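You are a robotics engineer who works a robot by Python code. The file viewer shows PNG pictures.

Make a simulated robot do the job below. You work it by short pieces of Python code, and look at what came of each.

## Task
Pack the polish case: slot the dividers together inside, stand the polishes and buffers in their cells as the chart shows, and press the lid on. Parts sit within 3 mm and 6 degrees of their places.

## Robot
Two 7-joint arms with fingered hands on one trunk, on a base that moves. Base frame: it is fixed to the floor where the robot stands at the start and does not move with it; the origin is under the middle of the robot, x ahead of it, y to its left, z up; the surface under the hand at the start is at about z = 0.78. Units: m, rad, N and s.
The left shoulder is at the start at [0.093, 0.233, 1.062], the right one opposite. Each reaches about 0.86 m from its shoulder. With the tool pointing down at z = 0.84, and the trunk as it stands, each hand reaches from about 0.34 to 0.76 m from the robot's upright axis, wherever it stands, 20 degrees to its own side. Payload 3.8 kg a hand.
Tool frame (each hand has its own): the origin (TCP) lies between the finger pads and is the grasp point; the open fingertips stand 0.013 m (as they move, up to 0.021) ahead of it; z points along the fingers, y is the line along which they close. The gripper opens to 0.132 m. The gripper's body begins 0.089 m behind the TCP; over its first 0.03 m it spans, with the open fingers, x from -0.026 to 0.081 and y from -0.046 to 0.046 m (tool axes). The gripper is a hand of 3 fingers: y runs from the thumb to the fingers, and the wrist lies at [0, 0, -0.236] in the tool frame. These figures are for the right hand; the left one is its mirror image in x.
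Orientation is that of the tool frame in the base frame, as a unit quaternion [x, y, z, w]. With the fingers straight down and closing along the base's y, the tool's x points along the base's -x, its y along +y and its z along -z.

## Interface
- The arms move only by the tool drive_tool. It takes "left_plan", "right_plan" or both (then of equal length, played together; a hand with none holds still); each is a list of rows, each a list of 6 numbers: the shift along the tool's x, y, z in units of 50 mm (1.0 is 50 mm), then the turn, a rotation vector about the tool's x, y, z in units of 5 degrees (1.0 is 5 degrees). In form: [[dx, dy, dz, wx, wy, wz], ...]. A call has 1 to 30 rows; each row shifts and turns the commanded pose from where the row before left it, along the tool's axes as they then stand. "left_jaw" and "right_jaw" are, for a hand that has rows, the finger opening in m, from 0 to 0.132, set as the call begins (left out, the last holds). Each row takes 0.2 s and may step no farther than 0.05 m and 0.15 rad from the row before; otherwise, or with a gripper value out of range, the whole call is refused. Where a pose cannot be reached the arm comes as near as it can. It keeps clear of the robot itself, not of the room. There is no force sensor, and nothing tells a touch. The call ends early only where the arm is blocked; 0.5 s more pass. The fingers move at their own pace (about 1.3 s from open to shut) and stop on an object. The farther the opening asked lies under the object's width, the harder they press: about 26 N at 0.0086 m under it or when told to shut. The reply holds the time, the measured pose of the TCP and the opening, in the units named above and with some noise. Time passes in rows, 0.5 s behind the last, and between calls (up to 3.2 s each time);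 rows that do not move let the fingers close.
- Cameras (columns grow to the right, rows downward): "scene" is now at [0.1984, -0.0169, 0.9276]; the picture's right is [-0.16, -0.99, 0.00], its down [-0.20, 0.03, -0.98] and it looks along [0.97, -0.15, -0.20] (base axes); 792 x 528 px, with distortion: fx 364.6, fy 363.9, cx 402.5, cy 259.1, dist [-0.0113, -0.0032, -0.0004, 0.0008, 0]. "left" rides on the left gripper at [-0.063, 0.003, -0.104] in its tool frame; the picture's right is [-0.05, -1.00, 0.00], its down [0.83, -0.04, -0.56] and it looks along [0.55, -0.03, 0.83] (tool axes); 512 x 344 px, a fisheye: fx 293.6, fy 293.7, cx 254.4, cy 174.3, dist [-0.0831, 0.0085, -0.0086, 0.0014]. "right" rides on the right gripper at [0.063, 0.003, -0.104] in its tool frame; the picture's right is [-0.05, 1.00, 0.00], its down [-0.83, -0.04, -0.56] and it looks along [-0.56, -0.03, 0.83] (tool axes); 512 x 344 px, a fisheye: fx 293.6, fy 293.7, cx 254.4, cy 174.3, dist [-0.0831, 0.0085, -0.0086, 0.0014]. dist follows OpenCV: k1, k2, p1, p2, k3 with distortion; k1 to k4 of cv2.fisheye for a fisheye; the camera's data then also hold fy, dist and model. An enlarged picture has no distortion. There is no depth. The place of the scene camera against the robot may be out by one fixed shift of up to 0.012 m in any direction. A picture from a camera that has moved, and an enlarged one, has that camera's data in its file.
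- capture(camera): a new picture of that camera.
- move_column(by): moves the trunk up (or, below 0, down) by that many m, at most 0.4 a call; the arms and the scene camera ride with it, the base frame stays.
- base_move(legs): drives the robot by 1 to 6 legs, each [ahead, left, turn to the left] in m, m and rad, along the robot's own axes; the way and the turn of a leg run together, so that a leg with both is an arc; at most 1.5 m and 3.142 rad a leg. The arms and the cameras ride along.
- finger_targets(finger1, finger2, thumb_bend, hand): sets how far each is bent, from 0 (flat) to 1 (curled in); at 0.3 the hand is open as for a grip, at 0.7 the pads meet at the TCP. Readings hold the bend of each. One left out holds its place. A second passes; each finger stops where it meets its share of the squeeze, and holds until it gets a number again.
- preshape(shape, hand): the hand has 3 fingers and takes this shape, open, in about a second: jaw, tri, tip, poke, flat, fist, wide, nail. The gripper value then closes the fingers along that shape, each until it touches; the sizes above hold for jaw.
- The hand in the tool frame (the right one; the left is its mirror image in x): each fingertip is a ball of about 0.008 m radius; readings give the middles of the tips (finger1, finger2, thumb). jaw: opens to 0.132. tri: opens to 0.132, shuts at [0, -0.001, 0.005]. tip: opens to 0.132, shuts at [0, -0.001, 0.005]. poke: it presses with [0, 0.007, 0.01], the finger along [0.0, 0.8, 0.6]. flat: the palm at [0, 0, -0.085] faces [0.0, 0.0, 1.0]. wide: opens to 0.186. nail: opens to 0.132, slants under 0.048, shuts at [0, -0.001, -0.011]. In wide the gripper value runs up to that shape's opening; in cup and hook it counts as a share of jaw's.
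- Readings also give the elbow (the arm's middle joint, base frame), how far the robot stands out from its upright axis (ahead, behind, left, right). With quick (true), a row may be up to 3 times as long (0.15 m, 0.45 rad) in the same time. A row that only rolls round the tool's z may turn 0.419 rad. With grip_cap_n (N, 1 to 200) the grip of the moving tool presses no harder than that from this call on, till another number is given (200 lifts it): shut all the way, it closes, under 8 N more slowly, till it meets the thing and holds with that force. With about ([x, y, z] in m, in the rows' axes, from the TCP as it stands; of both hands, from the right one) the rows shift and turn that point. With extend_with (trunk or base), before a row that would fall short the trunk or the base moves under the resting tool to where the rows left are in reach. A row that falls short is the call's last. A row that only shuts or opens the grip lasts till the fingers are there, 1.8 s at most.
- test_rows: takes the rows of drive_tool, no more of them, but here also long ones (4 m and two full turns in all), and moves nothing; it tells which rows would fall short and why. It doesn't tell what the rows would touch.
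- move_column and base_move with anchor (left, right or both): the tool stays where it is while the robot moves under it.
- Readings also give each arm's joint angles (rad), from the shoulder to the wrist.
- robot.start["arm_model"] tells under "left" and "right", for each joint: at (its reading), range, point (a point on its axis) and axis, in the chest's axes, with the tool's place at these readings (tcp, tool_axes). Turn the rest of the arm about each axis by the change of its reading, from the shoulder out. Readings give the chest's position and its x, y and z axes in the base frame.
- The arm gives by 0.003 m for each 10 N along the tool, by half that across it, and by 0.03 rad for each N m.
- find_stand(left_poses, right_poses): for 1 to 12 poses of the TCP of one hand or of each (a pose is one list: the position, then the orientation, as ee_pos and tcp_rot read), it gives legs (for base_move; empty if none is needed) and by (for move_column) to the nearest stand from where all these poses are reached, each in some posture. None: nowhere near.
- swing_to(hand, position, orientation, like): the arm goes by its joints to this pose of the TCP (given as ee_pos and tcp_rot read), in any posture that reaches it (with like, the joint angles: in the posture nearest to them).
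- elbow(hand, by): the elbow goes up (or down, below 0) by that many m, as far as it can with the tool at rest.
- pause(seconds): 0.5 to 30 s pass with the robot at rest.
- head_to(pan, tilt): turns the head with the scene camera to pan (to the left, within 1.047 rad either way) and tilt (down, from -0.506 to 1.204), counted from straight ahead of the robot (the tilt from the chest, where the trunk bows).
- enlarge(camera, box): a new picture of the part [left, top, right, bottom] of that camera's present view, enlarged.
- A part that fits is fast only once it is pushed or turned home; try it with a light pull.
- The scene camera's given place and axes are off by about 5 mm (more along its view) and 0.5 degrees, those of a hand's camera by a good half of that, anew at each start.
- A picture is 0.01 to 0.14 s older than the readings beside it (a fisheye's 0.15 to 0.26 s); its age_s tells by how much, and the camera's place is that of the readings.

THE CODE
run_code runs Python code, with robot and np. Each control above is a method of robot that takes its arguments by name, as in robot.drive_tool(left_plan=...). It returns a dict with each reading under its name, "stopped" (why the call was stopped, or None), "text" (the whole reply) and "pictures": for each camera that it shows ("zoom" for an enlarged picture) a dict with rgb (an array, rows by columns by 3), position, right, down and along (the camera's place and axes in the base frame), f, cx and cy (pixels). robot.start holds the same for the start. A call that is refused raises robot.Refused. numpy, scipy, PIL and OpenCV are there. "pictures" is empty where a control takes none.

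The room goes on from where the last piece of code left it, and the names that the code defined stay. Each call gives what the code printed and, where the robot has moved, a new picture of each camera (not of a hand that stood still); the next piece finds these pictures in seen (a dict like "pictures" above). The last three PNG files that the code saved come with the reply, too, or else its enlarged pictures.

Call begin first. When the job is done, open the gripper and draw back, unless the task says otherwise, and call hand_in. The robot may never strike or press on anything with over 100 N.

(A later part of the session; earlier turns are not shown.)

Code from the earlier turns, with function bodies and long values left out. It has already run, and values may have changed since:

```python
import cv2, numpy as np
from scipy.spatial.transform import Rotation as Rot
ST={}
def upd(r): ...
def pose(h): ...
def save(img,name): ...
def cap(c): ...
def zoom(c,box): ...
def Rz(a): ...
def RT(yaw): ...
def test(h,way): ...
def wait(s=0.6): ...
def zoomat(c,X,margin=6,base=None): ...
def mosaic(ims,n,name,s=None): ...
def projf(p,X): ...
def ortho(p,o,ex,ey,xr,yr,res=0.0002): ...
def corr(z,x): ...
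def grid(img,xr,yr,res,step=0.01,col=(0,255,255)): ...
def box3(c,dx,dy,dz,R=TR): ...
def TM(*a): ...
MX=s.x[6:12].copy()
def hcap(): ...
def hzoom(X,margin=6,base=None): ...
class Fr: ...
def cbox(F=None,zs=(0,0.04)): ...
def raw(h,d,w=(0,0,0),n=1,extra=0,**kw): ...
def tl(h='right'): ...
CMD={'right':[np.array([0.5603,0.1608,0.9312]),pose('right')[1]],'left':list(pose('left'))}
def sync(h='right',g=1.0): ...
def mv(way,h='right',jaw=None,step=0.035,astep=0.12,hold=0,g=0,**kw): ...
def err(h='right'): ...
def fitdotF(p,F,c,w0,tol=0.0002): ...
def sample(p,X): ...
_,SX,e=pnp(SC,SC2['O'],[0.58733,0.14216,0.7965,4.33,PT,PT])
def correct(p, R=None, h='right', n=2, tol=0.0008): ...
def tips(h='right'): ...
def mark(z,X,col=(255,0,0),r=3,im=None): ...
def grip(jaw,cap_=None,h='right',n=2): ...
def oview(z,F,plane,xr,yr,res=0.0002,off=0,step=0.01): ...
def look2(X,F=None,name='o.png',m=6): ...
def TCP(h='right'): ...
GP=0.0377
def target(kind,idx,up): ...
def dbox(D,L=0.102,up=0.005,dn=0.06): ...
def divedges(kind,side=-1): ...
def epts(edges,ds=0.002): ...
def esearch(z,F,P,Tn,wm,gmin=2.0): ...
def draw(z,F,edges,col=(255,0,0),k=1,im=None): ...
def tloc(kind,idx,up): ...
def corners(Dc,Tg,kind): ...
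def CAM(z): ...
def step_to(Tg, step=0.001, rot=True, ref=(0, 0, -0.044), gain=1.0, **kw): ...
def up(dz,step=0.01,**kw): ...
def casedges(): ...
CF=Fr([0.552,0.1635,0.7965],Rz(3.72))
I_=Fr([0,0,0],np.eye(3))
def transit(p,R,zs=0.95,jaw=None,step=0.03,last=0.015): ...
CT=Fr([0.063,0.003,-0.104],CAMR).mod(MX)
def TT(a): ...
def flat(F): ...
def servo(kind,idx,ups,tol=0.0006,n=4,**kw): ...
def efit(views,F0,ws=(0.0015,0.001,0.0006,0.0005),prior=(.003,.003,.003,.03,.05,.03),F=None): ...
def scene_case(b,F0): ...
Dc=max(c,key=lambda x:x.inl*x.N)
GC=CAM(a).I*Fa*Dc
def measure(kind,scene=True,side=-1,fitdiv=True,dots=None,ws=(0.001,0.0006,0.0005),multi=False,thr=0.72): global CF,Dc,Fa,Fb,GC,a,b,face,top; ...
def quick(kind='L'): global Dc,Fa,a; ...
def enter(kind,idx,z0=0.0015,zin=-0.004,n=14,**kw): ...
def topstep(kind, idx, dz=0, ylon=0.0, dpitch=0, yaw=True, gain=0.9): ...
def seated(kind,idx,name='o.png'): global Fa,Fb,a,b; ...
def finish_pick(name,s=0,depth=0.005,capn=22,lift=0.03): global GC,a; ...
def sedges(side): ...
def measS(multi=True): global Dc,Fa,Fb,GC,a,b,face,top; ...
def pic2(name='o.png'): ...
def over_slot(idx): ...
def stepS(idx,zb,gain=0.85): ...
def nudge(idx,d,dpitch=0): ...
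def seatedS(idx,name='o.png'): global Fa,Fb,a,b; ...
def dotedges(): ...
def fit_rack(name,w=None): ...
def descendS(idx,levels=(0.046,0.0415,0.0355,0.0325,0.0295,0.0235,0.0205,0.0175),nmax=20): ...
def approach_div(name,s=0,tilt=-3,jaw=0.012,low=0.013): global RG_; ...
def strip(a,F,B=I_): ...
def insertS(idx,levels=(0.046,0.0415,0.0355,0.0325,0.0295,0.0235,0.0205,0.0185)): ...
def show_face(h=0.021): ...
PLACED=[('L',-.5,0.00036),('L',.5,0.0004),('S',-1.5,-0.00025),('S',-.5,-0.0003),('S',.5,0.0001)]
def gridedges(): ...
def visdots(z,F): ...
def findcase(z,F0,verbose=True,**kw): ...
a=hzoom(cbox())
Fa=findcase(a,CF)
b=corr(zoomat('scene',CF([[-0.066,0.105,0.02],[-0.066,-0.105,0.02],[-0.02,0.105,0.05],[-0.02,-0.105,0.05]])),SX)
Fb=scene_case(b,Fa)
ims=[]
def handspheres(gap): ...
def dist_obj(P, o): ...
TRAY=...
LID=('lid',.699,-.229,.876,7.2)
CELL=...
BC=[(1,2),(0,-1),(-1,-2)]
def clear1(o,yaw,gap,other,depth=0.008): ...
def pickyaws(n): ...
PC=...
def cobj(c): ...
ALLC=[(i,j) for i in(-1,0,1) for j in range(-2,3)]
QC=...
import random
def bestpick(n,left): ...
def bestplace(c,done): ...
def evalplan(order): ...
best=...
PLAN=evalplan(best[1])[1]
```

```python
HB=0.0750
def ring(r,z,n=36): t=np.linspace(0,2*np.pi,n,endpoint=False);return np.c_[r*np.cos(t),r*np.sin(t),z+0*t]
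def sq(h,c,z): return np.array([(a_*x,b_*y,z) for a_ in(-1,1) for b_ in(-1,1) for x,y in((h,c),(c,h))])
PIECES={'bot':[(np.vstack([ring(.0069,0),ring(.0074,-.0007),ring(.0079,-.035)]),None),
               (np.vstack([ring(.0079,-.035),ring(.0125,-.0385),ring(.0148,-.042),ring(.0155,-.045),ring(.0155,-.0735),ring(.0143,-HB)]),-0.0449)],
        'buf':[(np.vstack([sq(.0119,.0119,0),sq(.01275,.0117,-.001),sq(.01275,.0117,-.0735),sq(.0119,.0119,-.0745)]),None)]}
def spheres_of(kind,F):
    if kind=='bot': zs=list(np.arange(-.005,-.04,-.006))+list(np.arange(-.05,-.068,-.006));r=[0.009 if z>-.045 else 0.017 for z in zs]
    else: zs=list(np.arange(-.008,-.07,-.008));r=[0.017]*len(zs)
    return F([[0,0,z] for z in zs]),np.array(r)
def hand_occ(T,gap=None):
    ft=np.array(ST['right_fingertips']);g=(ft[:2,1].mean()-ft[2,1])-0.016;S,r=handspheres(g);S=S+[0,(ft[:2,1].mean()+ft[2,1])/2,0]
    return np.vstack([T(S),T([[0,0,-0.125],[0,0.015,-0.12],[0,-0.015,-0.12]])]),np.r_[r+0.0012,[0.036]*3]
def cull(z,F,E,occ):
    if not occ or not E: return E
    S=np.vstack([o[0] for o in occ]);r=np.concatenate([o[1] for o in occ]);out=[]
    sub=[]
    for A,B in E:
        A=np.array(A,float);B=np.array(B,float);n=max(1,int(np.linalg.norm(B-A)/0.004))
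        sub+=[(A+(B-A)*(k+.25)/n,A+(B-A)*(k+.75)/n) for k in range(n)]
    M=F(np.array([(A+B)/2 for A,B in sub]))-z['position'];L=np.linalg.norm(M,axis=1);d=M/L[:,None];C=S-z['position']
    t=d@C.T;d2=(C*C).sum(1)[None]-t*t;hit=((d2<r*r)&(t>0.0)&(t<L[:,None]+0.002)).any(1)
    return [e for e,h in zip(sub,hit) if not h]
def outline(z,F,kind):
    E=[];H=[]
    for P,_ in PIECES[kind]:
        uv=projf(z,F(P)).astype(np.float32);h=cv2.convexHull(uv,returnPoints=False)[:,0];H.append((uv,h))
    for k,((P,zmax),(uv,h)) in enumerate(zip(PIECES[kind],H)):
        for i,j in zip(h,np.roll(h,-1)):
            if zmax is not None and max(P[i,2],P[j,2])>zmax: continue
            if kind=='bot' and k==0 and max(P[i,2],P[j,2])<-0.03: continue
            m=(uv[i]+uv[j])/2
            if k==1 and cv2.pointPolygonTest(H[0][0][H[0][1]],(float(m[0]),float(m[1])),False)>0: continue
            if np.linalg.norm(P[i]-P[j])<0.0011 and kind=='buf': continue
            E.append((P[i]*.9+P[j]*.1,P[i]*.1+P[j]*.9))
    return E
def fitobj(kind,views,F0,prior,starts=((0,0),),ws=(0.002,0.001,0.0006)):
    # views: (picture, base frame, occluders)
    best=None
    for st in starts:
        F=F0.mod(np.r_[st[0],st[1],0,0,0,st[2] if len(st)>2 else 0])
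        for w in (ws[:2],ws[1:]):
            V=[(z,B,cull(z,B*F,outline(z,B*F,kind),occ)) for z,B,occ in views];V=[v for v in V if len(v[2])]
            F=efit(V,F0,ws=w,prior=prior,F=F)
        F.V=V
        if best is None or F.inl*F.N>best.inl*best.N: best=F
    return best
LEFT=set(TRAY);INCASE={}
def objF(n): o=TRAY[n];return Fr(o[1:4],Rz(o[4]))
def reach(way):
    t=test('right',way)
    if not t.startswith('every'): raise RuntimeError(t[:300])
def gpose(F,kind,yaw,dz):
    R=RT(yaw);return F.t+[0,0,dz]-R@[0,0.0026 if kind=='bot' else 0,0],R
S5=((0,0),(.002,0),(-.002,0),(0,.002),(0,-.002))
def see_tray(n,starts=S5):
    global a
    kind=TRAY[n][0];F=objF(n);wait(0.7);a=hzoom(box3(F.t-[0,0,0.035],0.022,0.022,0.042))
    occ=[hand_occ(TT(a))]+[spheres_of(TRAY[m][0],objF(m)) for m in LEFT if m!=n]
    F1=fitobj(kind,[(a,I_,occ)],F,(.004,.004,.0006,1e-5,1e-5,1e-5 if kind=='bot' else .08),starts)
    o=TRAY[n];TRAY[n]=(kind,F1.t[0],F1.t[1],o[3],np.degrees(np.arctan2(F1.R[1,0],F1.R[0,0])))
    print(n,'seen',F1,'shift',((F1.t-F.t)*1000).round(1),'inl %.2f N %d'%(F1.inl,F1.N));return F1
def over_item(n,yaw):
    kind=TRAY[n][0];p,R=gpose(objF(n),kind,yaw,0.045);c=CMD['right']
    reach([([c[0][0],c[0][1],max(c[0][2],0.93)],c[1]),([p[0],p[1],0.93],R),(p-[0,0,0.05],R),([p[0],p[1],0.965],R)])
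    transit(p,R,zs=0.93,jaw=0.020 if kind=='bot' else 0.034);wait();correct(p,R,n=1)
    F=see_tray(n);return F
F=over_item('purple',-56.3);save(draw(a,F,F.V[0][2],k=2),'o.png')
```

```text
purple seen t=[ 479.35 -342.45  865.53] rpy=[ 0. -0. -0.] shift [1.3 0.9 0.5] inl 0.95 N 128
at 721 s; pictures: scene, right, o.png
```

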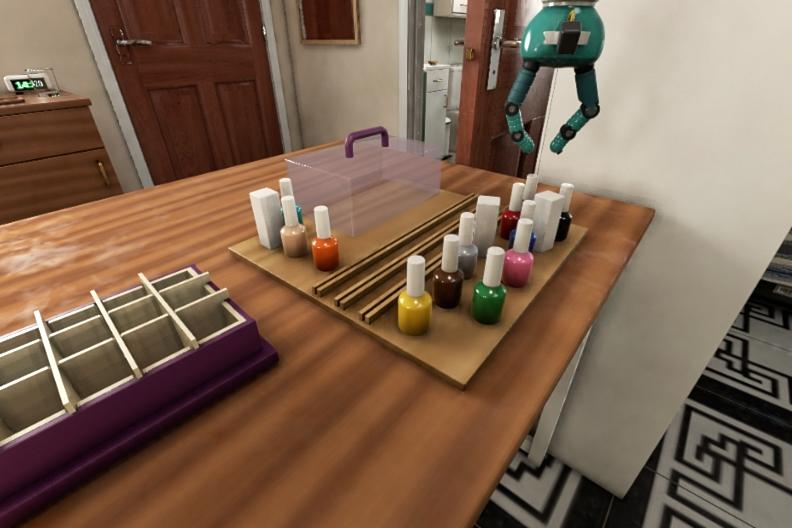

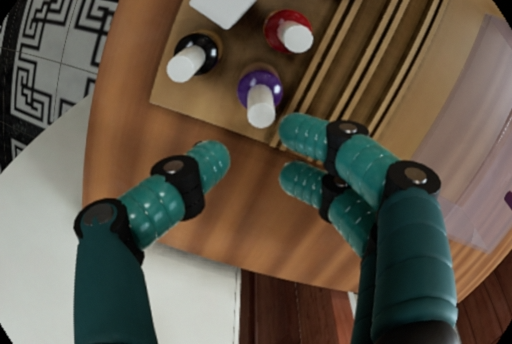

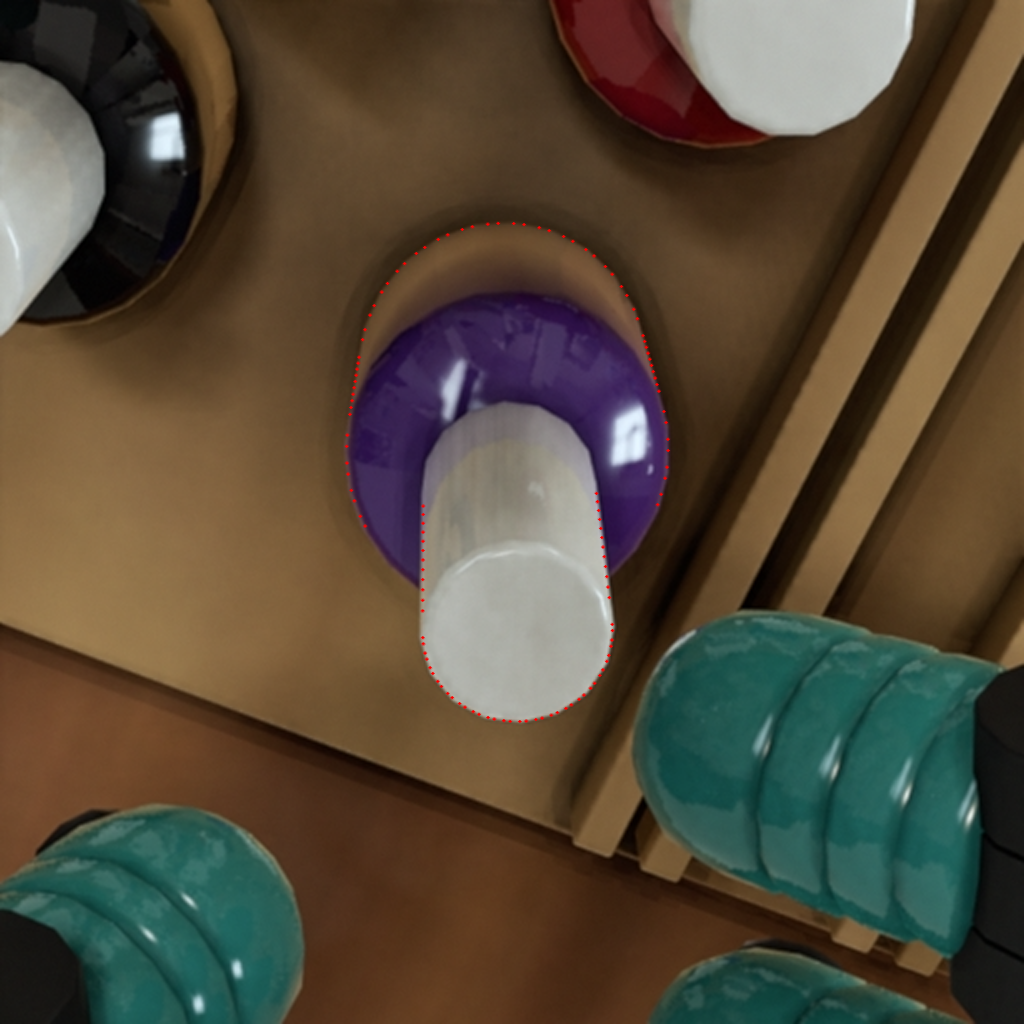

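```python
def relmove(d,step=0.002,lat_first=True):
    c=CMD['right'];d=np.array(d,float)
    mv(([(c[0]+d*[1,1,0],c[1],0.002)] if lat_first else [])+[(c[0]+d,c[1],step)])
def take(n,yaw,F,depth=0.007,capn=12):
    global GC,a,HELD
    kind=TRAY[n][0]
    for dz,st in((0.018,0.006),(0.003,0.003),(0,0.0015)):
        p,R=gpose(F,kind,yaw if kind=='bot' else F_yaw(F,yaw),0.0047-depth+dz);d=p-TT(a).t
        if kind=='buf' and dz>0.01:
            c=CMD['right'];mv([(c[0],R@TT(a).R.T@c[1])])
        relmove(d,st);F=see_tray(n,starts=S5 if dz>0.01 else S5[:1]);g=TT(a).I*F;print('   in tool',(g.t*1000).round(1))
        if F.inl<0.6: raise RuntimeError('poor view')
    off=g.t[:2]-[0,0.0026 if kind=='bot' else 0]
    if np.abs(off).max()>0.0011:
        relmove(TT(a).R@np.r_[off,0]*[1,1,0]*0.8,0.001,False);F=see_tray(n,starts=S5[:1]);g=TT(a).I*F;print('   in tool',(g.t*1000).round(1))
    grip(0.0,capn,n=4);up(0.008,0.002);up(0.017,0.006);wait(0.7)
    LEFT.discard(n);HELD=n
    a=hzoom(box3((TCP()*g).t-[0,0,0.035],0.022,0.022,0.042))
    GC=fitobj(kind,[(a,CAM(a),[hand_occ(TT(a))])],CT.I*g,(.002,.002,.001,.03,.03,1e-5 if kind=='bot' else .05),S5)
    print('held',CT*GC,'inl %.2f N %d'%(GC.inl,GC.N),'gap',ST['right_finger_gap'])
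    b=corr(zoomat('scene',box3((CAM(a)*GC).t-[0,0,0.04],0.035,0.035,0.06)),SX)
    mosaic([draw(a,CAM(a)*GC,GC.V[0][2]),draw(b,CAM(a)*GC,outline(b,CAM(a)*GC,kind))],2,'o1.png')
def F_yaw(F,yaw):
    y=np.degrees(np.arctan2(F.R[1,0],F.R[0,0]));return y+90*round((yaw-y)/90)
take('purple',-56.3,F)
```

```text
purple seen t=[ 479.04 -342.23  865.03] rpy=[ 0. -0. -0.] shift [-0.3  0.2  0. ] inl 0.96 N 112
   in tool [-1.3  2.7 16.7]
purple seen t=[ 477.84 -341.84  866.08] rpy=[ 0. -0. -0.] shift [-1.2  0.4  1.1] inl 0.96 N 112
   in tool [-0.3  1.7 -1.9]
purple seen t=[ 478.25 -340.98  864.51] rpy=[ 0. -0. -0.] shift [ 0.4  0.9 -0.5] inl 0.95 N 108
   in tool [ 0.3  3.2 -1.9]
gap 0.0064 [[0.0121, 0.0128, 0.0048], [-0.0123, 0.0082, 0.005], [-0.0001, -0.0098, 0.0029]]
held t=[ 0.79  3.62 -3.04] rpy=[178.15  -2.63 123.7 ] inl 0.99 N 90 gap 0.0065
at 732 s; pictures: scene, right, o1.png
```

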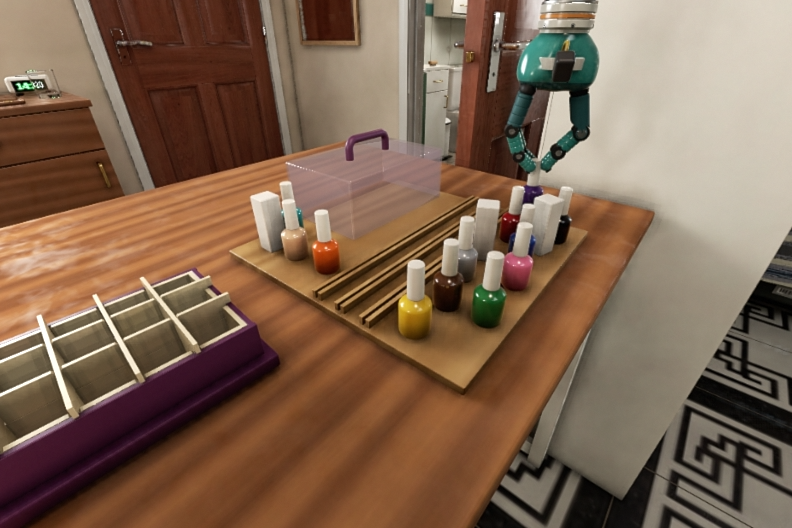

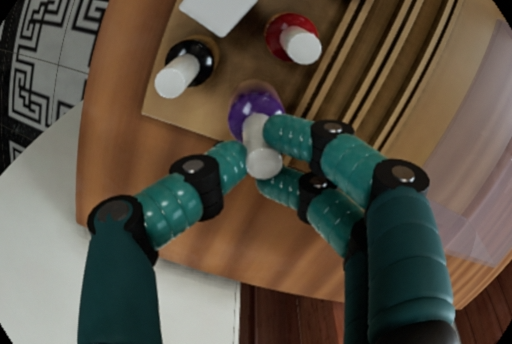

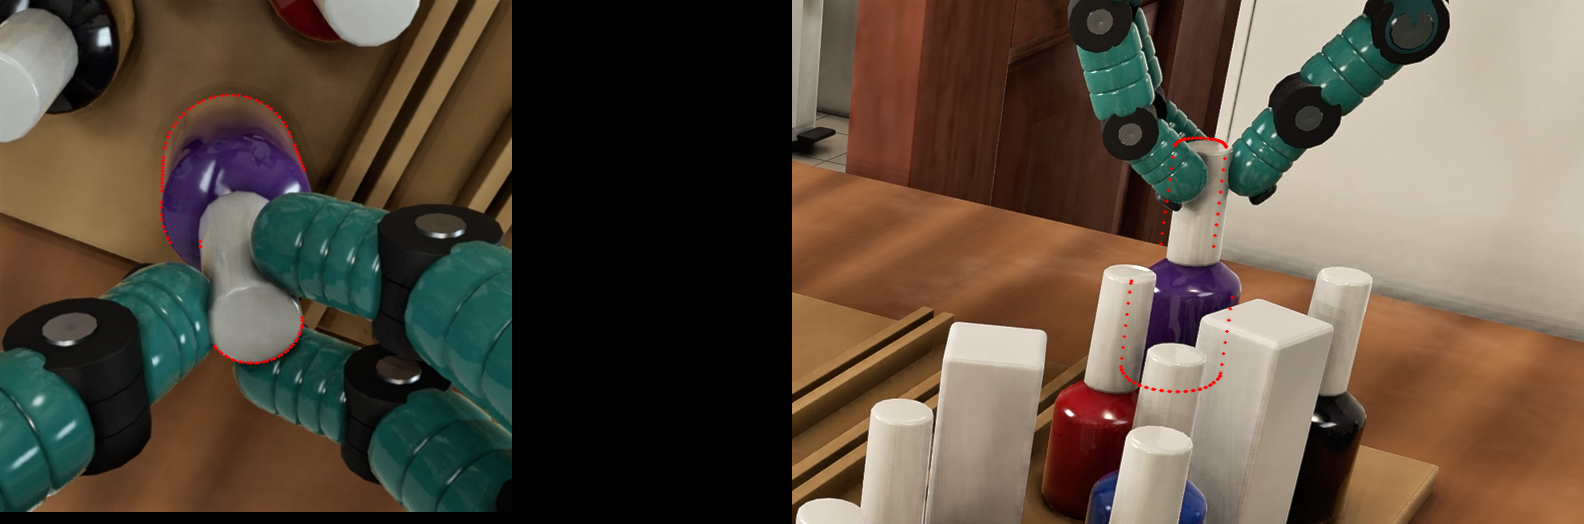

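```python
def fixzoom(box):
    return corr(zoom('right',box),MX)
def occ_case(F): return [spheres_of(TRAY[m][0],F*Fr([c[0]*GP,c[1]*GP,HB],np.eye(3))) for m,c in INCASE.items()]
def see_case(extra=(),starts=((0,0),(.0015,0),(-.0015,0),(0,.0015),(0,-.0015))):
    global a,a2,Fa
    a=fixzoom([110,0,400,220]);a2=fixzoom([20,0,490,200])
    occ=[hand_occ(TT(a))]+occ_case(CF)+[f(a) for f in extra]
    E=casedges()*2+gridedges()+visdots(a,CF)
    V=[(z,I_,cull(z,CF,E,occ)) for z in(a,a2)]
    c=[efit(V,CF.mod(np.array([dx,dy,0,0,0,0])),ws=(0.002,0.001,0.0006),prior=(.002,.002,.0015,.001,.001,.002)) for dx,dy in starts]
    Fa=max(c,key=lambda x:x.inl*x.N);Fa.V=V;return Fa
def measB(scene=True):
    global GC,b,Fb,Dc
    kind=TRAY[HELD][0];wait(0.7)
    see_case([lambda a:spheres_of(kind,CAM(a)*GC)]);D0_=Fa.I*CAM(a)*GC
    V=[(a,Fa,[hand_occ(TT(a))]+occ_case(Fa))]
    if scene:
        b=corr(zoomat('scene',np.vstack([cbox(zs=(0.02,0.05)),box3((Fa*D0_).t,0.03,0.03,0.01)])),SX);Fb=scene_case(b,Fa)
        V.append((b,Fb,[hand_occ(Fb*Fa.I*TT(a))]+occ_case(Fb)))
    Dc=fitobj(kind,V,D0_,(.001,.001,.0007,.015,.015,1e-5 if kind=='bot' else .02),S5[:1],ws=(0.0015,0.001,0.0006))
    sl=D0_.I*Dc;GC=CAM(a).I*Fa*Dc
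    print('  case',Fa,'inl %.2f |'%Fa.inl,'slip',sl,'inl %.2f N %d'%(Dc.inl,Dc.N));return Dc
def cellerr(c):
    bot=Dc([0,0,-HB])-[c[0]*GP,c[1]*GP,0];ax=Dc.R[:,2];yw=(np.degrees(np.arctan2(Dc.R[1,0],Dc.R[0,0]))+45)%90-45
    print('  bottom',(bot*1000).round(1),'tilt',np.degrees(ax[:2]).round(1),('yaw %.1f'%yw) if TRAY[HELD][0]=='buf' else '');return bot,ax,yw
def upright(R,ax):
    v=np.cross(ax,[0,0,1]);return Rot.from_rotvec(v/max(np.linalg.norm(v),1e-9)*np.arcsin(min(1,np.linalg.norm(v)))).as_matrix()@R
def stepB(c,zb,rot=True,step=0.002,gain=0.9):
    bot=Dc([0,0,-HB]);ax=Dc.R[:,2];R1=Dc.R
    if rot and np.linalg.norm(ax[:2])>0.008: R1=upright(Dc.R,ax)
    if rot and TRAY[HELD][0]=='buf':
        yw=(np.degrees(np.arctan2(R1[1,0],R1[0,0]))+45)%90-45
        if abs(yw)>0.6: R1=Rz(-yw)@R1
    tb=np.array([c[0]*GP,c[1]*GP,zb]);tb[:2]=bot[:2]+gain*(tb[:2]-bot[:2])
    Tg=Fr(tb+R1@[0,0,HB],R1);M=(Fa*Tg)*(Fa*Dc).I;p=pose('right')[0];cm=CMD['right'];d=M(p)-p
    way=[(cm[0]+d,M.R@cm[1],step)]
    if d[2]<-0.005: way=[(cm[0]+d*[1,1,0]+[0,0,-0.002],M.R@cm[1],0.002)]+way
    mv(way)
def picB(name):
    ims=[draw(a,Fa,Fa.V[0][2],col=(0,255,0),im=draw(a,Fa*Dc,Dc.V[0][2]))]
    if len(Dc.V)>1: ims.append(draw(b,Fb*Dc,Dc.V[1][2]))
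    mosaic(ims,2,name)
def carry(c,yaw):
    g=CT*GC;R=RT(3.7+yaw);R=upright(R,(R@g.R)[:,2])
    if TRAY[HELD][0]=='buf':
        Rb=R@g.R;R=Rz(-((np.degrees(np.arctan2(Rb[1,0],Rb[0,0]))-3.7+45)%90-45))@R
    p=CF([c[0]*GP,c[1]*GP,0.044+0.014+HB])-R@g.t;cm=CMD['right']
    reach([([cm[0][0],cm[0][1],0.962],cm[1]),([p[0],p[1],0.962],R),(p-[0,0,0.06],R)])
    mv([([cm[0][0],cm[0][1],0.962],cm[1],0.015),([p[0],p[1],0.962],R,0.025),(p+[0,0,0.008],R,0.008)],astep=0.1)
    upd(robot.head_to(pan=-0.12,tilt=0.6));measB();cellerr(c)
    stepB(c,0.050);measB();cellerr(c);picB('o2.png')
carry((0,-2),0)
```

```text
case t=[552.11 162.56 796.03] rpy=[ 0.03 -0.41  3.57] inl 0.48 | slip t=[-0.06 -0.3  -0.16] rpy=[1.02 0.23 0.  ] inl 0.72 N 178
  bottom [-0.4  1.7 65.4] tilt [ 1.2 -0.6] 
  case t=[552.2  163.6  796.62] rpy=[ 0.11 -0.33  3.72] inl 0.46 | slip t=[ 0.16 -0.26 -0.36] rpy=[0.16 0.11 0.  ] inl 0.65 N 188
  bottom [ 0.  -1.  51.6] tilt [0.2 0.3]
at 742 s; pictures: scene, right, o2.png
```

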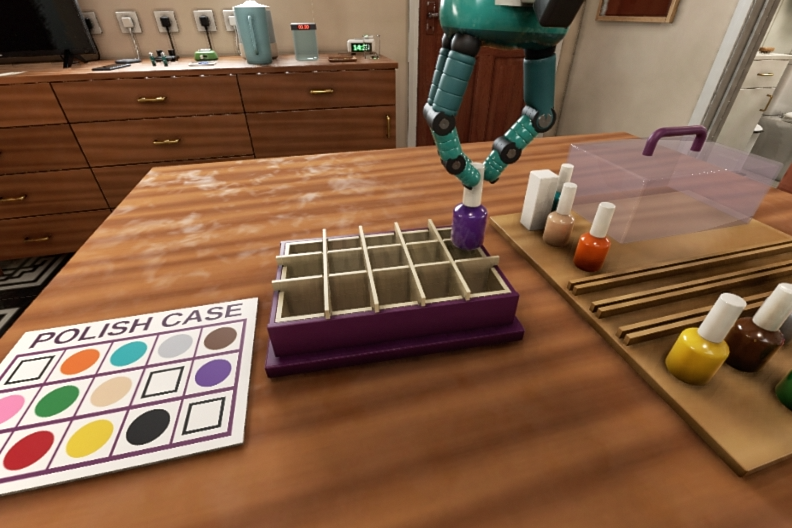

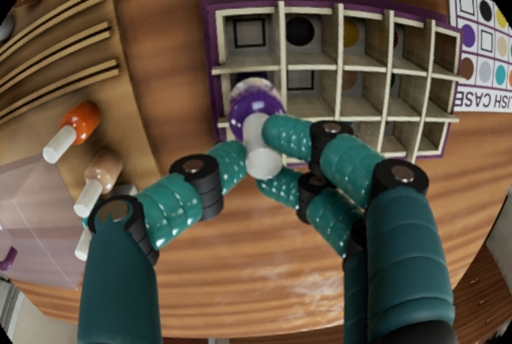

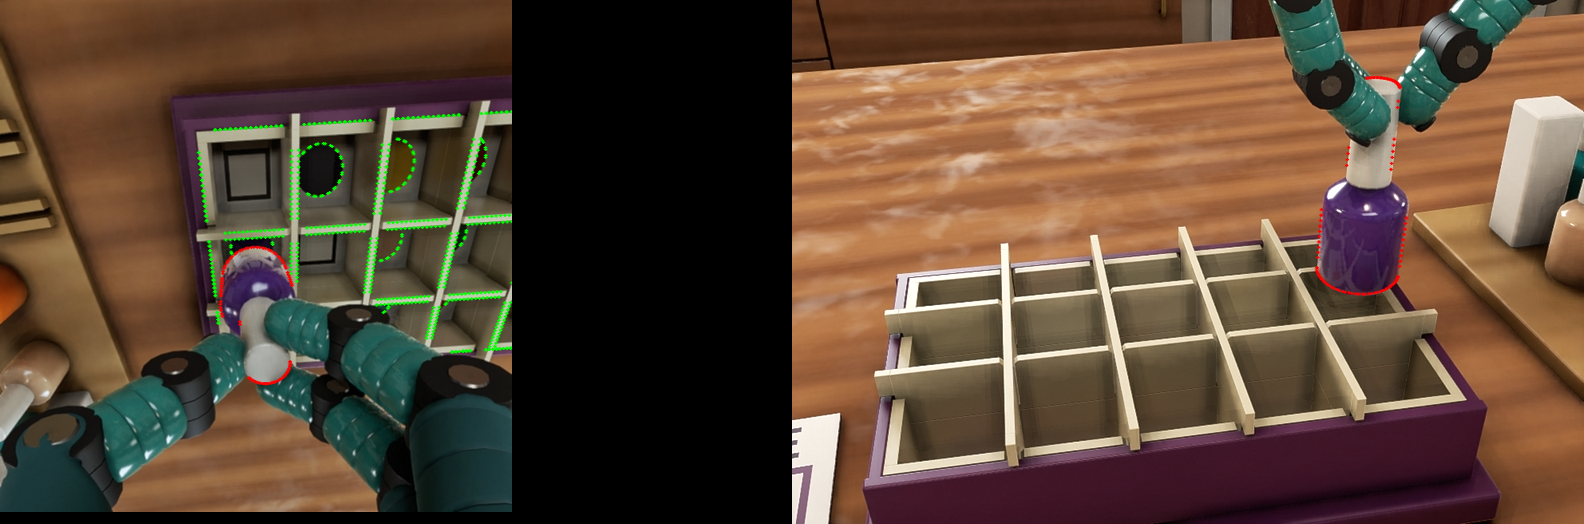

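```python
print(Fb,Fb.inl,b['position'],ST['chest position'])
occ=[hand_occ(TT(a)),spheres_of('bot',CAM(a)*GC)]
for nm,E in(('rim',casedges()),('grid',gridedges()),('dots',visdots(a,CF)),('all',casedges()+gridedges()+visdots(a,CF))):
    for z in(a,a2):
        F=efit([(z,I_,cull(z,CF,E,occ))],CF,ws=(0.002,0.001,0.0006),prior=(.002,.002,.0015,.0003,.0003,.002));print(nm,round(z['f']),F,'%.2f'%F.inl,F.N)
save(draw(a,Fa,Fa.V[0][2],k=3,col=(255,0,0))[200:1100,400:1500],'o.png');save(draw(b,Fb,casedges()+gridedges(),k=2),'o2.png')
```

```text
t=[552.41 164.2  796.11] rpy=[ 0.   -0.    3.63] 1.0 [0.2712 0.186  1.0282] [0.056, 0.2002, 1.1684]
rim 376 t=[552.31 163.53 796.79] rpy=[ 0.  -0.   3.7] 0.99 90
rim 158 t=[552.14 163.26 797.15] rpy=[-0.  -0.   3.7] 0.88 162
grid 376 t=[551.56 163.45 796.97] rpy=[-0.   -0.01  3.77] 0.75 365
grid 158 t=[551.36 163.28 797.  ] rpy=[-0.  -0.   3.8] 0.27 488
dots 376 t=[552.17 163.45 797.13] rpy=[-0.   -0.    3.75] 0.97 89
dots 158 t=[551.99 162.94 797.25] rpy=[ 0.   -0.    3.77] 0.61 83
all 376 t=[551.74 163.53 796.81] rpy=[ 0.01 -0.05  3.75] 0.57 547
all 158 t=[551.63 163.38 796.8 ] rpy=[-0.   -0.02  3.86] 0.32 732
at 742 s; pictures: o.png, o2.png
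```

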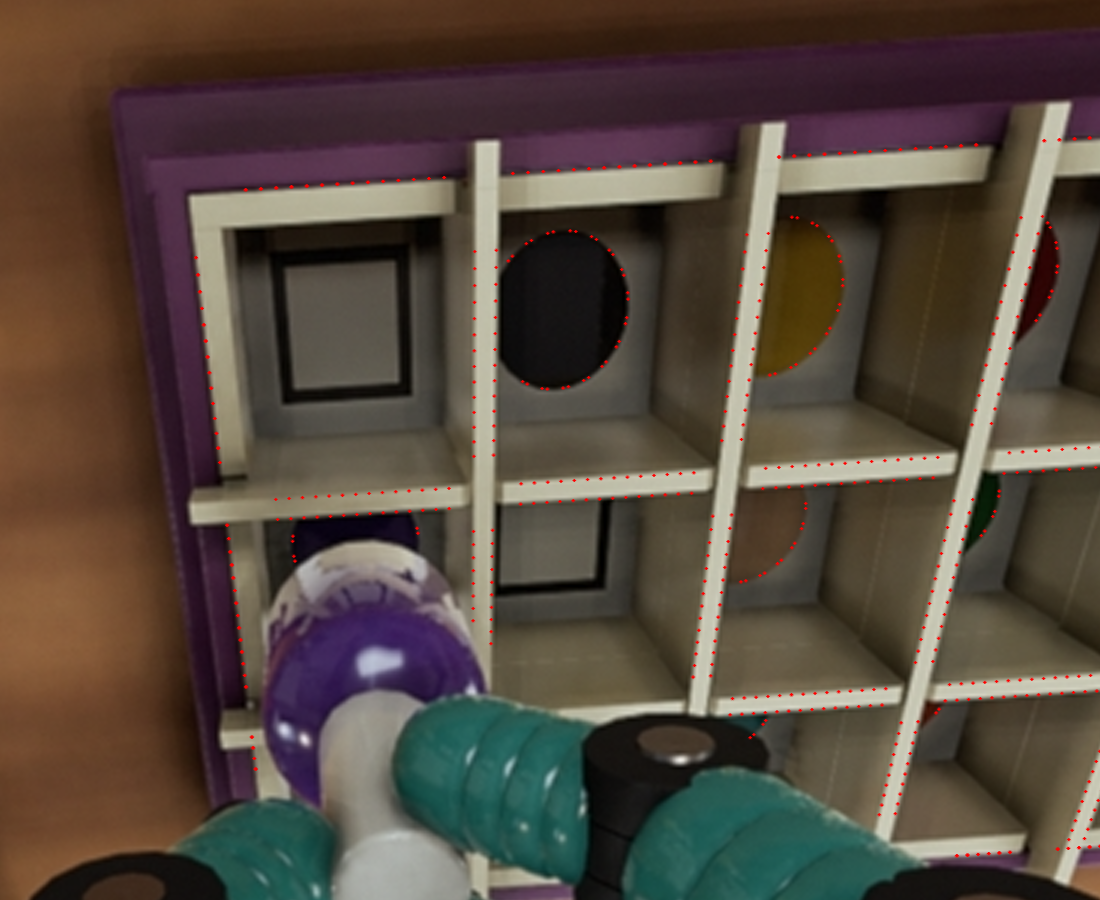

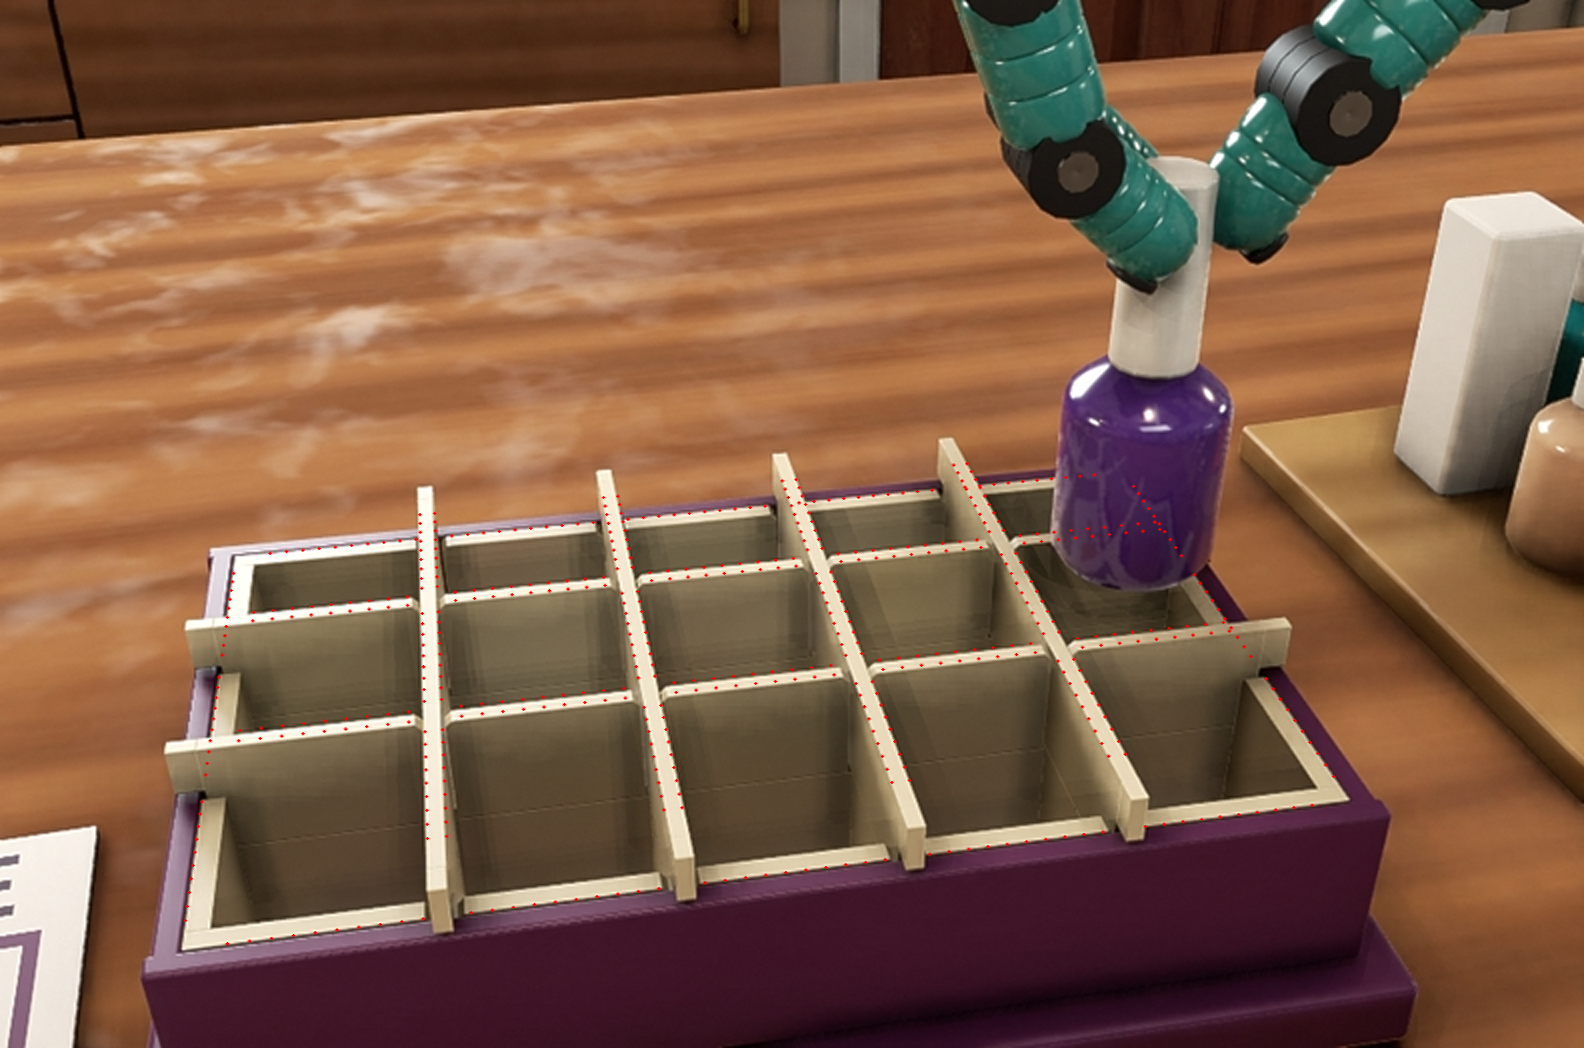

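```python
PLACED[0]=('L',-.5,-0.0003);PLACED[1]=('L',.5,-0.0003)
def see_case(extra=(),starts=((0,0),(.0015,0),(-.0015,0),(0,.0015),(0,-.0015))):
    global a,Fa
    a=fixzoom([100,0,410,220])
    occ=[hand_occ(TT(a))]+occ_case(CF)+[f(a) for f in extra]
    V=[(a,I_,cull(a,CF,casedges()*2+gridedges()+visdots(a,CF),occ))]
    c=[efit(V,CF.mod(np.array([dx,dy,0,0,0,0])),ws=(0.002,0.001,0.0006),prior=(.002,.002,.0015,.0004,.0004,.002)) for dx,dy in starts]
    Fa=max(c,key=lambda x:x.inl*x.N);Fa.V=V;return Fa
def lower(c,zend=0.0012,jaw=None):
    global HELD
    kind=TRAY[HELD][0];tol=0.0011 if kind=='bot' else 0.0015
    bot,ax,yw=cellerr(c)
    for k in range(4):
        if np.abs(bot[:2]).max()<tol and bot[2]<0.0485 and np.linalg.norm(ax[:2])<0.02: break
        stepB(c,0.0465);measB();bot,ax,yw=cellerr(c)
    for z in (0.040,0.029,0.008,zend):
        stepB(c,z,rot=(kind=='buf' and z>0.005),step=0.002 if z in(0.040,zend) else 0.003);measB(scene=(z>0.02 or kind=='buf'));bot,ax,yw=cellerr(c)
        if bot[2]>z+0.0035 or np.linalg.norm(ax[:2])>0.06 or np.abs(bot[:2]).max()>0.0032 or Dc.inl<0.4: picB('o3.png');raise RuntimeError('check')
    for k in range(3):
        if bot[2]<zend+0.0008 and (kind=='bot' or np.abs(bot[:2]).max()<0.0009): break
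        stepB(c,zend,rot=False);measB(scene=kind=='buf');bot,ax,yw=cellerr(c)
    grip(jaw or(0.014 if kind=='bot' else 0.031),n=3);INCASE[HELD]=c;n=HELD;HELD=None
    up(0.014,0.003);up(0.026,0.008);wait(0.7);sync();return verify(n,'o3.png')
def verify(n,name=None):
    global b,Fb,Dc
    c=INCASE[n];kind=TRAY[n][0];see_case()
    b=corr(zoomat('scene',cbox(zs=(0.02,0.085))),SX);Fb=scene_case(b,Fa)
    oc=lambda F:[spheres_of(TRAY[m][0],F*Fr([q[0]*GP,q[1]*GP,HB],np.eye(3))) for m,q in INCASE.items() if m!=n]
    low=lambda F:(F([[c[0]*GP+x,c[1]*GP+y,z] for x in(-.01,.01) for y in(-.01,.01) for z in(.005,.018,.03)]),np.full(12,0.014))
    Dc=fitobj(kind,[(a,Fa,[hand_occ(TT(a)),low(Fa)]+oc(Fa)),(b,Fb,[hand_occ(Fb*Fa.I*TT(a)),low(Fb)]+oc(Fb))],Fr([c[0]*GP,c[1]*GP,HB],np.eye(3)),(.003,.003,.001,.004,.004,1e-5 if kind=='bot' else .05),S5)
    print('PLACED',n,c,'top offset',((Dc.t-[c[0]*GP,c[1]*GP,HB])*1000).round(1),Rot.from_matrix(Dc.R).as_euler('xyz',degrees=True).round(1),'inl %.2f'%Dc.inl)
    if name: picB(name)
measB();lower((0,-2))
```

```text
case t=[552.23 163.54 796.82] rpy=[ 0.01 -0.01  3.74] inl 0.83 | slip t=[-0.25  0.37  0.54] rpy=[-0.15 -0.2   0.  ] inl 0.65 N 196
  bottom [-0.4 -0.9 51.8] tilt [-0.4  0.1] 
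  case t=[552.18 162.99 796.22] rpy=[ 0.01 -0.01  3.68] inl 0.84 | slip t=[ 0.08 -0.05 -0.07] rpy=[0.06 0.03 0.  ] inl 0.69 N 196
  bottom [ 0.9  0.2 46.4] tilt [-0.3  0.1] 
  case t=[551.62 163.21 797.2 ] rpy=[ 0.01 -0.01  3.73] inl 0.84 | slip t=[ 0.01 -0.02 -0.03] rpy=[ 0.09 -0.1  -0.  ] inl 0.70 N 190
  bottom [ 0.1  0.6 38.9] tilt [-0.3 -0. ] 
  case t=[552.56 162.87 794.81] rpy=[ 0.04 -0.01  3.65] inl 0.84 | slip t=[-0.03  0.07  0.1 ] rpy=[0.11 0.01 0.  ] inl 0.64 N 187
  bottom [-0.1  0.  28.5] tilt [-0.2 -0.1] 
  case t=[552.18 162.65 796.01] rpy=[0.01 0.   3.76] inl 0.91 | slip t=[-0.16  0.17  0.27] rpy=[-0.34 -0.04  0.  ] inl 0.77 N 78
  bottom [-0.3 -0.7  9.6] tilt [-0.5  0. ] 
  case t=[551.56 163.1  796.83] rpy=[ 0.03 -0.    3.66] inl 0.93 | slip t=[-0.01  0.04  0.1 ] rpy=[0.33 0.39 0.  ] inl 0.76 N 80
  bottom [-0.7  0.5  2. ] tilt [-0.   0.2] 
  case t=[551.38 162.8  795.89] rpy=[0.02 0.03 3.64] inl 0.93 | slip t=[-0.17  0.27  0.48] rpy=[-0.33 -0.24  0.  ] inl 0.77 N 83
  bottom [0.5 0.3 1.8] tilt [-0.4  0.2] 
gap 0.0117 [[0.0121, 0.0145, 0.0057], [-0.0119, 0.012, 0.0056], [0.0007, -0.0139, 0.004]]
PLACED purple (0, -2) top offset [-0.1  0.6  0.8] [-0.1  0.2 -0. ] inl 0.85
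at 760 s; pictures: scene, right, o3.png
```

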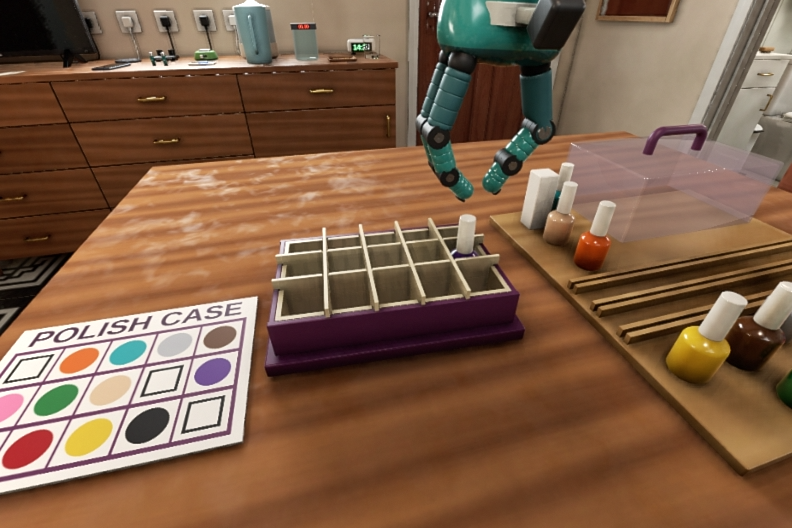

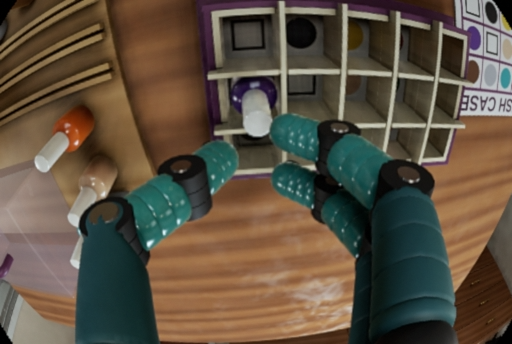

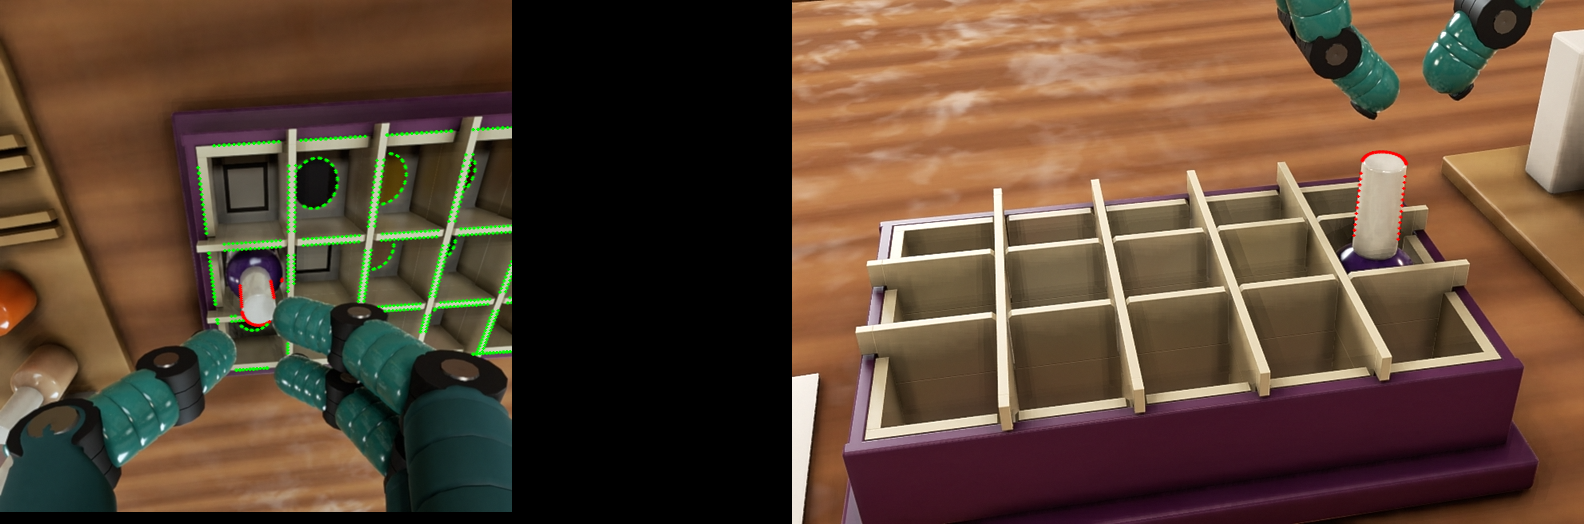

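```python
upd(robot.head_to(pan=-0.75,tilt=0.55))
F=over_item('bmid',-148);save(draw(a,F,F.V[0][2]),'o.png')
if F.inl>0.7: take('bmid',-148,F,depth=0.008)
```

```text
bmid seen t=[ 471.96 -227.36  866.02] rpy=[ 0.    0.   31.57] shift [1.7 1.4 1. ] inl 0.98 N 90
bmid seen t=[ 470.72 -227.77  864.43] rpy=[ 0.    0.   31.67] shift [-1.2 -0.4 -0.6] inl 0.88 N 100
   in tool [-0.6  0.5 16.5]
bmid seen t=[ 471.71 -227.75  863.76] rpy=[ 0.    0.   32.17] shift [ 1.   0.  -1.2] inl 0.80 N 100
   in tool [0.7 0.4 0.1]
bmid seen t=[ 469.99 -226.81  865.93] rpy=[ 0.    0.   31.72] shift [-1.7  0.9  0.9] inl 0.80 N 100
   in tool [ 0.5  0.  -2.8]
gap 0.0232 [[0.0122, 0.0193, 0.0049], [-0.0116, 0.0181, 0.0051], [-0.0002, -0.0201, 0.0037]]
held t=[ 0.55 -0.67 -3.5 ] rpy=[-179.32   -0.83    2.47] inl 0.93 N 92 gap 0.0232
at 781 s; pictures: scene, right, o.png, o1.png
```

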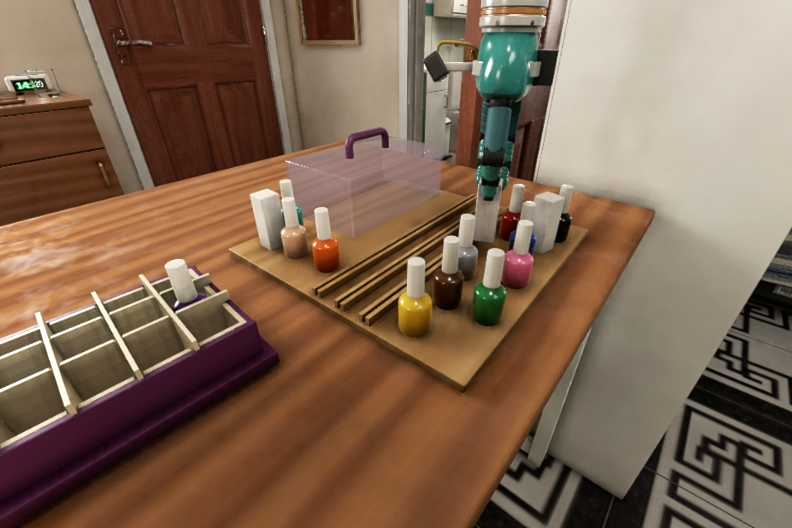

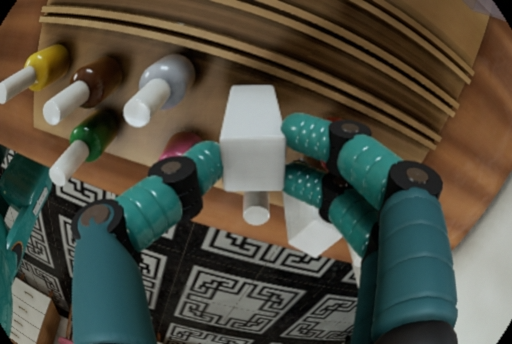

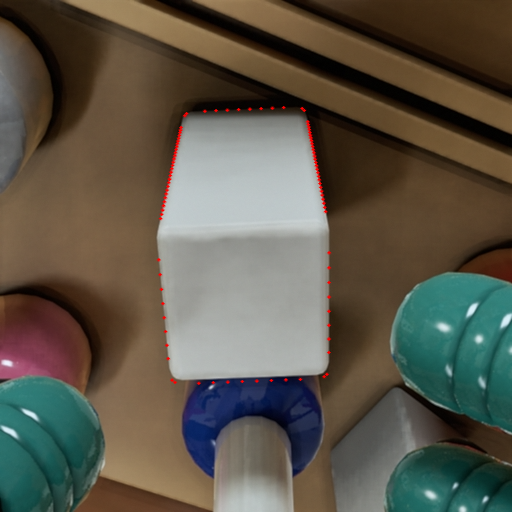

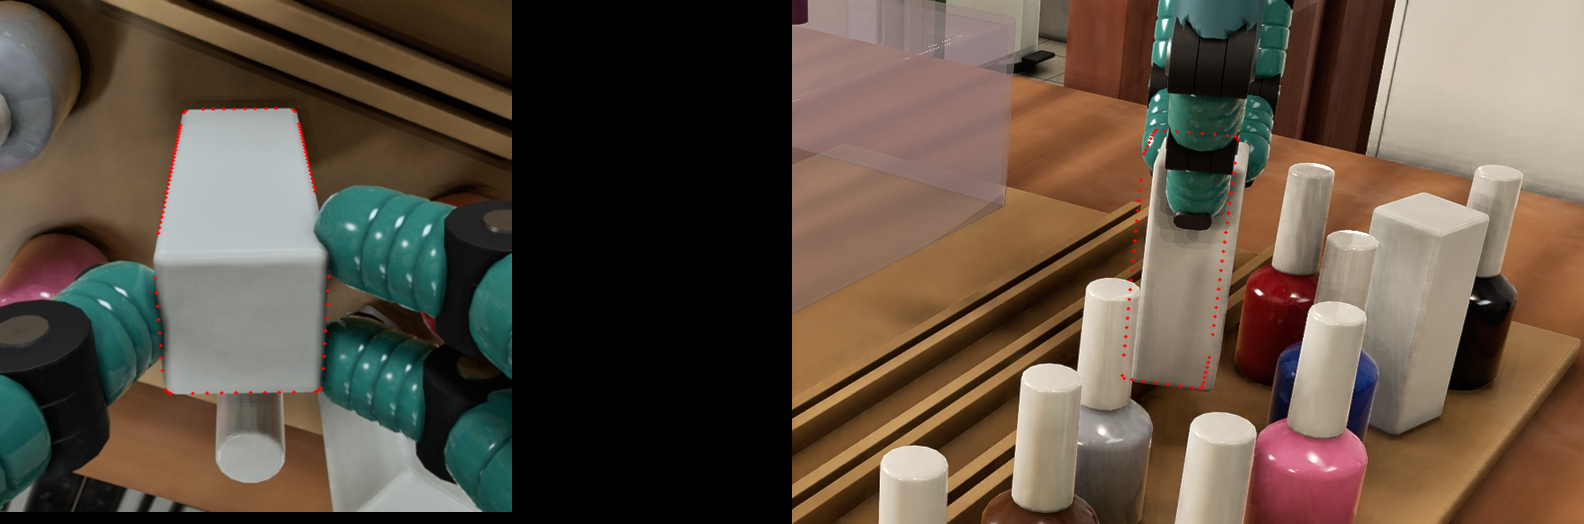

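```python
PIECES['buf']=[(np.vstack([sq(.0117,.0117,0),sq(.01255,.0115,-.001),sq(.01255,.0115,-.0740),sq(.0117,.0117,-.075)]),None)]
carry((-1,-2),0);lower((-1,-2),zend=0.001)
```

```text
case t=[552.82 164.44 797.07] rpy=[-0.01 -0.02  3.76] inl 0.82 | slip t=[ 0.79  0.16 -0.08] rpy=[-0.16 -0.19  0.96] inl 0.62 N 176
  bottom [-0.2  2.3 64.8] tilt [ 0.1 -0.2] yaw 0.8
  case t=[553.03 162.39 796.93] rpy=[0.02 0.   3.72] inl 0.83 | slip t=[ 0.17 -0.2   1.55] rpy=[-0.53 -0.6   2.48] inl 0.73 N 169
  bottom [-2.9  0.3 50.1] tilt [ 1.2 -0.9] yaw 2.8
  bottom [-2.9  0.3 50.1] tilt [ 1.2 -0.9] yaw 2.8
  case t=[550.78 163.8  795.52] rpy=[0.04 0.02 3.73] inl 0.84 | slip t=[-0.    0.05 -0.27] rpy=[ 0.12  0.17 -0.33] inl 0.69 N 172
  bottom [ 1.   0.4 46.3] tilt [-0.4  0.4] yaw -0.2
  case t=[550.9  163.04 795.88] rpy=[0.03 0.01 3.7 ] inl 0.83 | slip t=[ 0.12 -0.56  0.04] rpy=[0.44 0.95 0.41] inl 0.78 N 158
  bottom [ 0.8  0.3 40.6] tilt [-1.   0.2] yaw 0.2
  case t=[552.62 162.82 796.57] rpy=[ 0.01 -0.01  3.83] inl 0.85 | slip t=[ 0.44 -0.13 -0.34] rpy=[0.2  0.48 0.02] inl 0.74 N 170
  bottom [ 0.8  0.3 28. ] tilt [-0.6  0.3] yaw 0.2
  case t=[551.87 162.62 796.48] rpy=[-0.02 -0.01  3.69] inl 0.87 | slip t=[-0.1   0.27 -1.04] rpy=[-0.24  0.35 -0.81] inl 0.67 N 149
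  bottom [ 1.5 -1.8  7.3] tilt [-0.4 -0.1] yaw -0.6
  case t=[552.22 162.35 796.17] rpy=[-0.    0.02  3.68] inl 0.90 | slip t=[-0.21  0.06 -0.11] rpy=[-0.23 -0.67 -0.08] inl 0.69 N 140
  bottom [-2.6  0.4  1.7] tilt [ 0.8 -0.4] yaw -0.7
  case t=[550.94 162.26 795.96] rpy=[-0.    0.    3.68] inl 0.90 | slip t=[-0.62  0.23 -0.09] rpy=[-0.21 -1.09 -0.83] inl 0.72 N 138
  bottom [-1.5  0.3  0.1] tilt [ 1.8 -0.7] yaw -1.5
  case t=[552.08 163.6  797.08] rpy=[-0.02 -0.01  3.66] inl 0.89 | slip t=[-0.24  0.04 -0.11] rpy=[-0.03 -0.63 -0.19] inl 0.74 N 135
  bottom [-0.1 -0.1  1. ] tilt [ 2.4 -0.7] yaw -1.7
gap 0.0297 [[0.0122, 0.0226, 0.0047], [-0.0124, 0.0241, 0.0059], [-0.0003, -0.0243, 0.0041]]
PLACED bmid (-1, -2) top offset [ 0.1 -0.3 -0.3] [ 0.1  0.  -0.4] inl 0.80
at 812 s; pictures: scene, right, o2.png, o3.png
```

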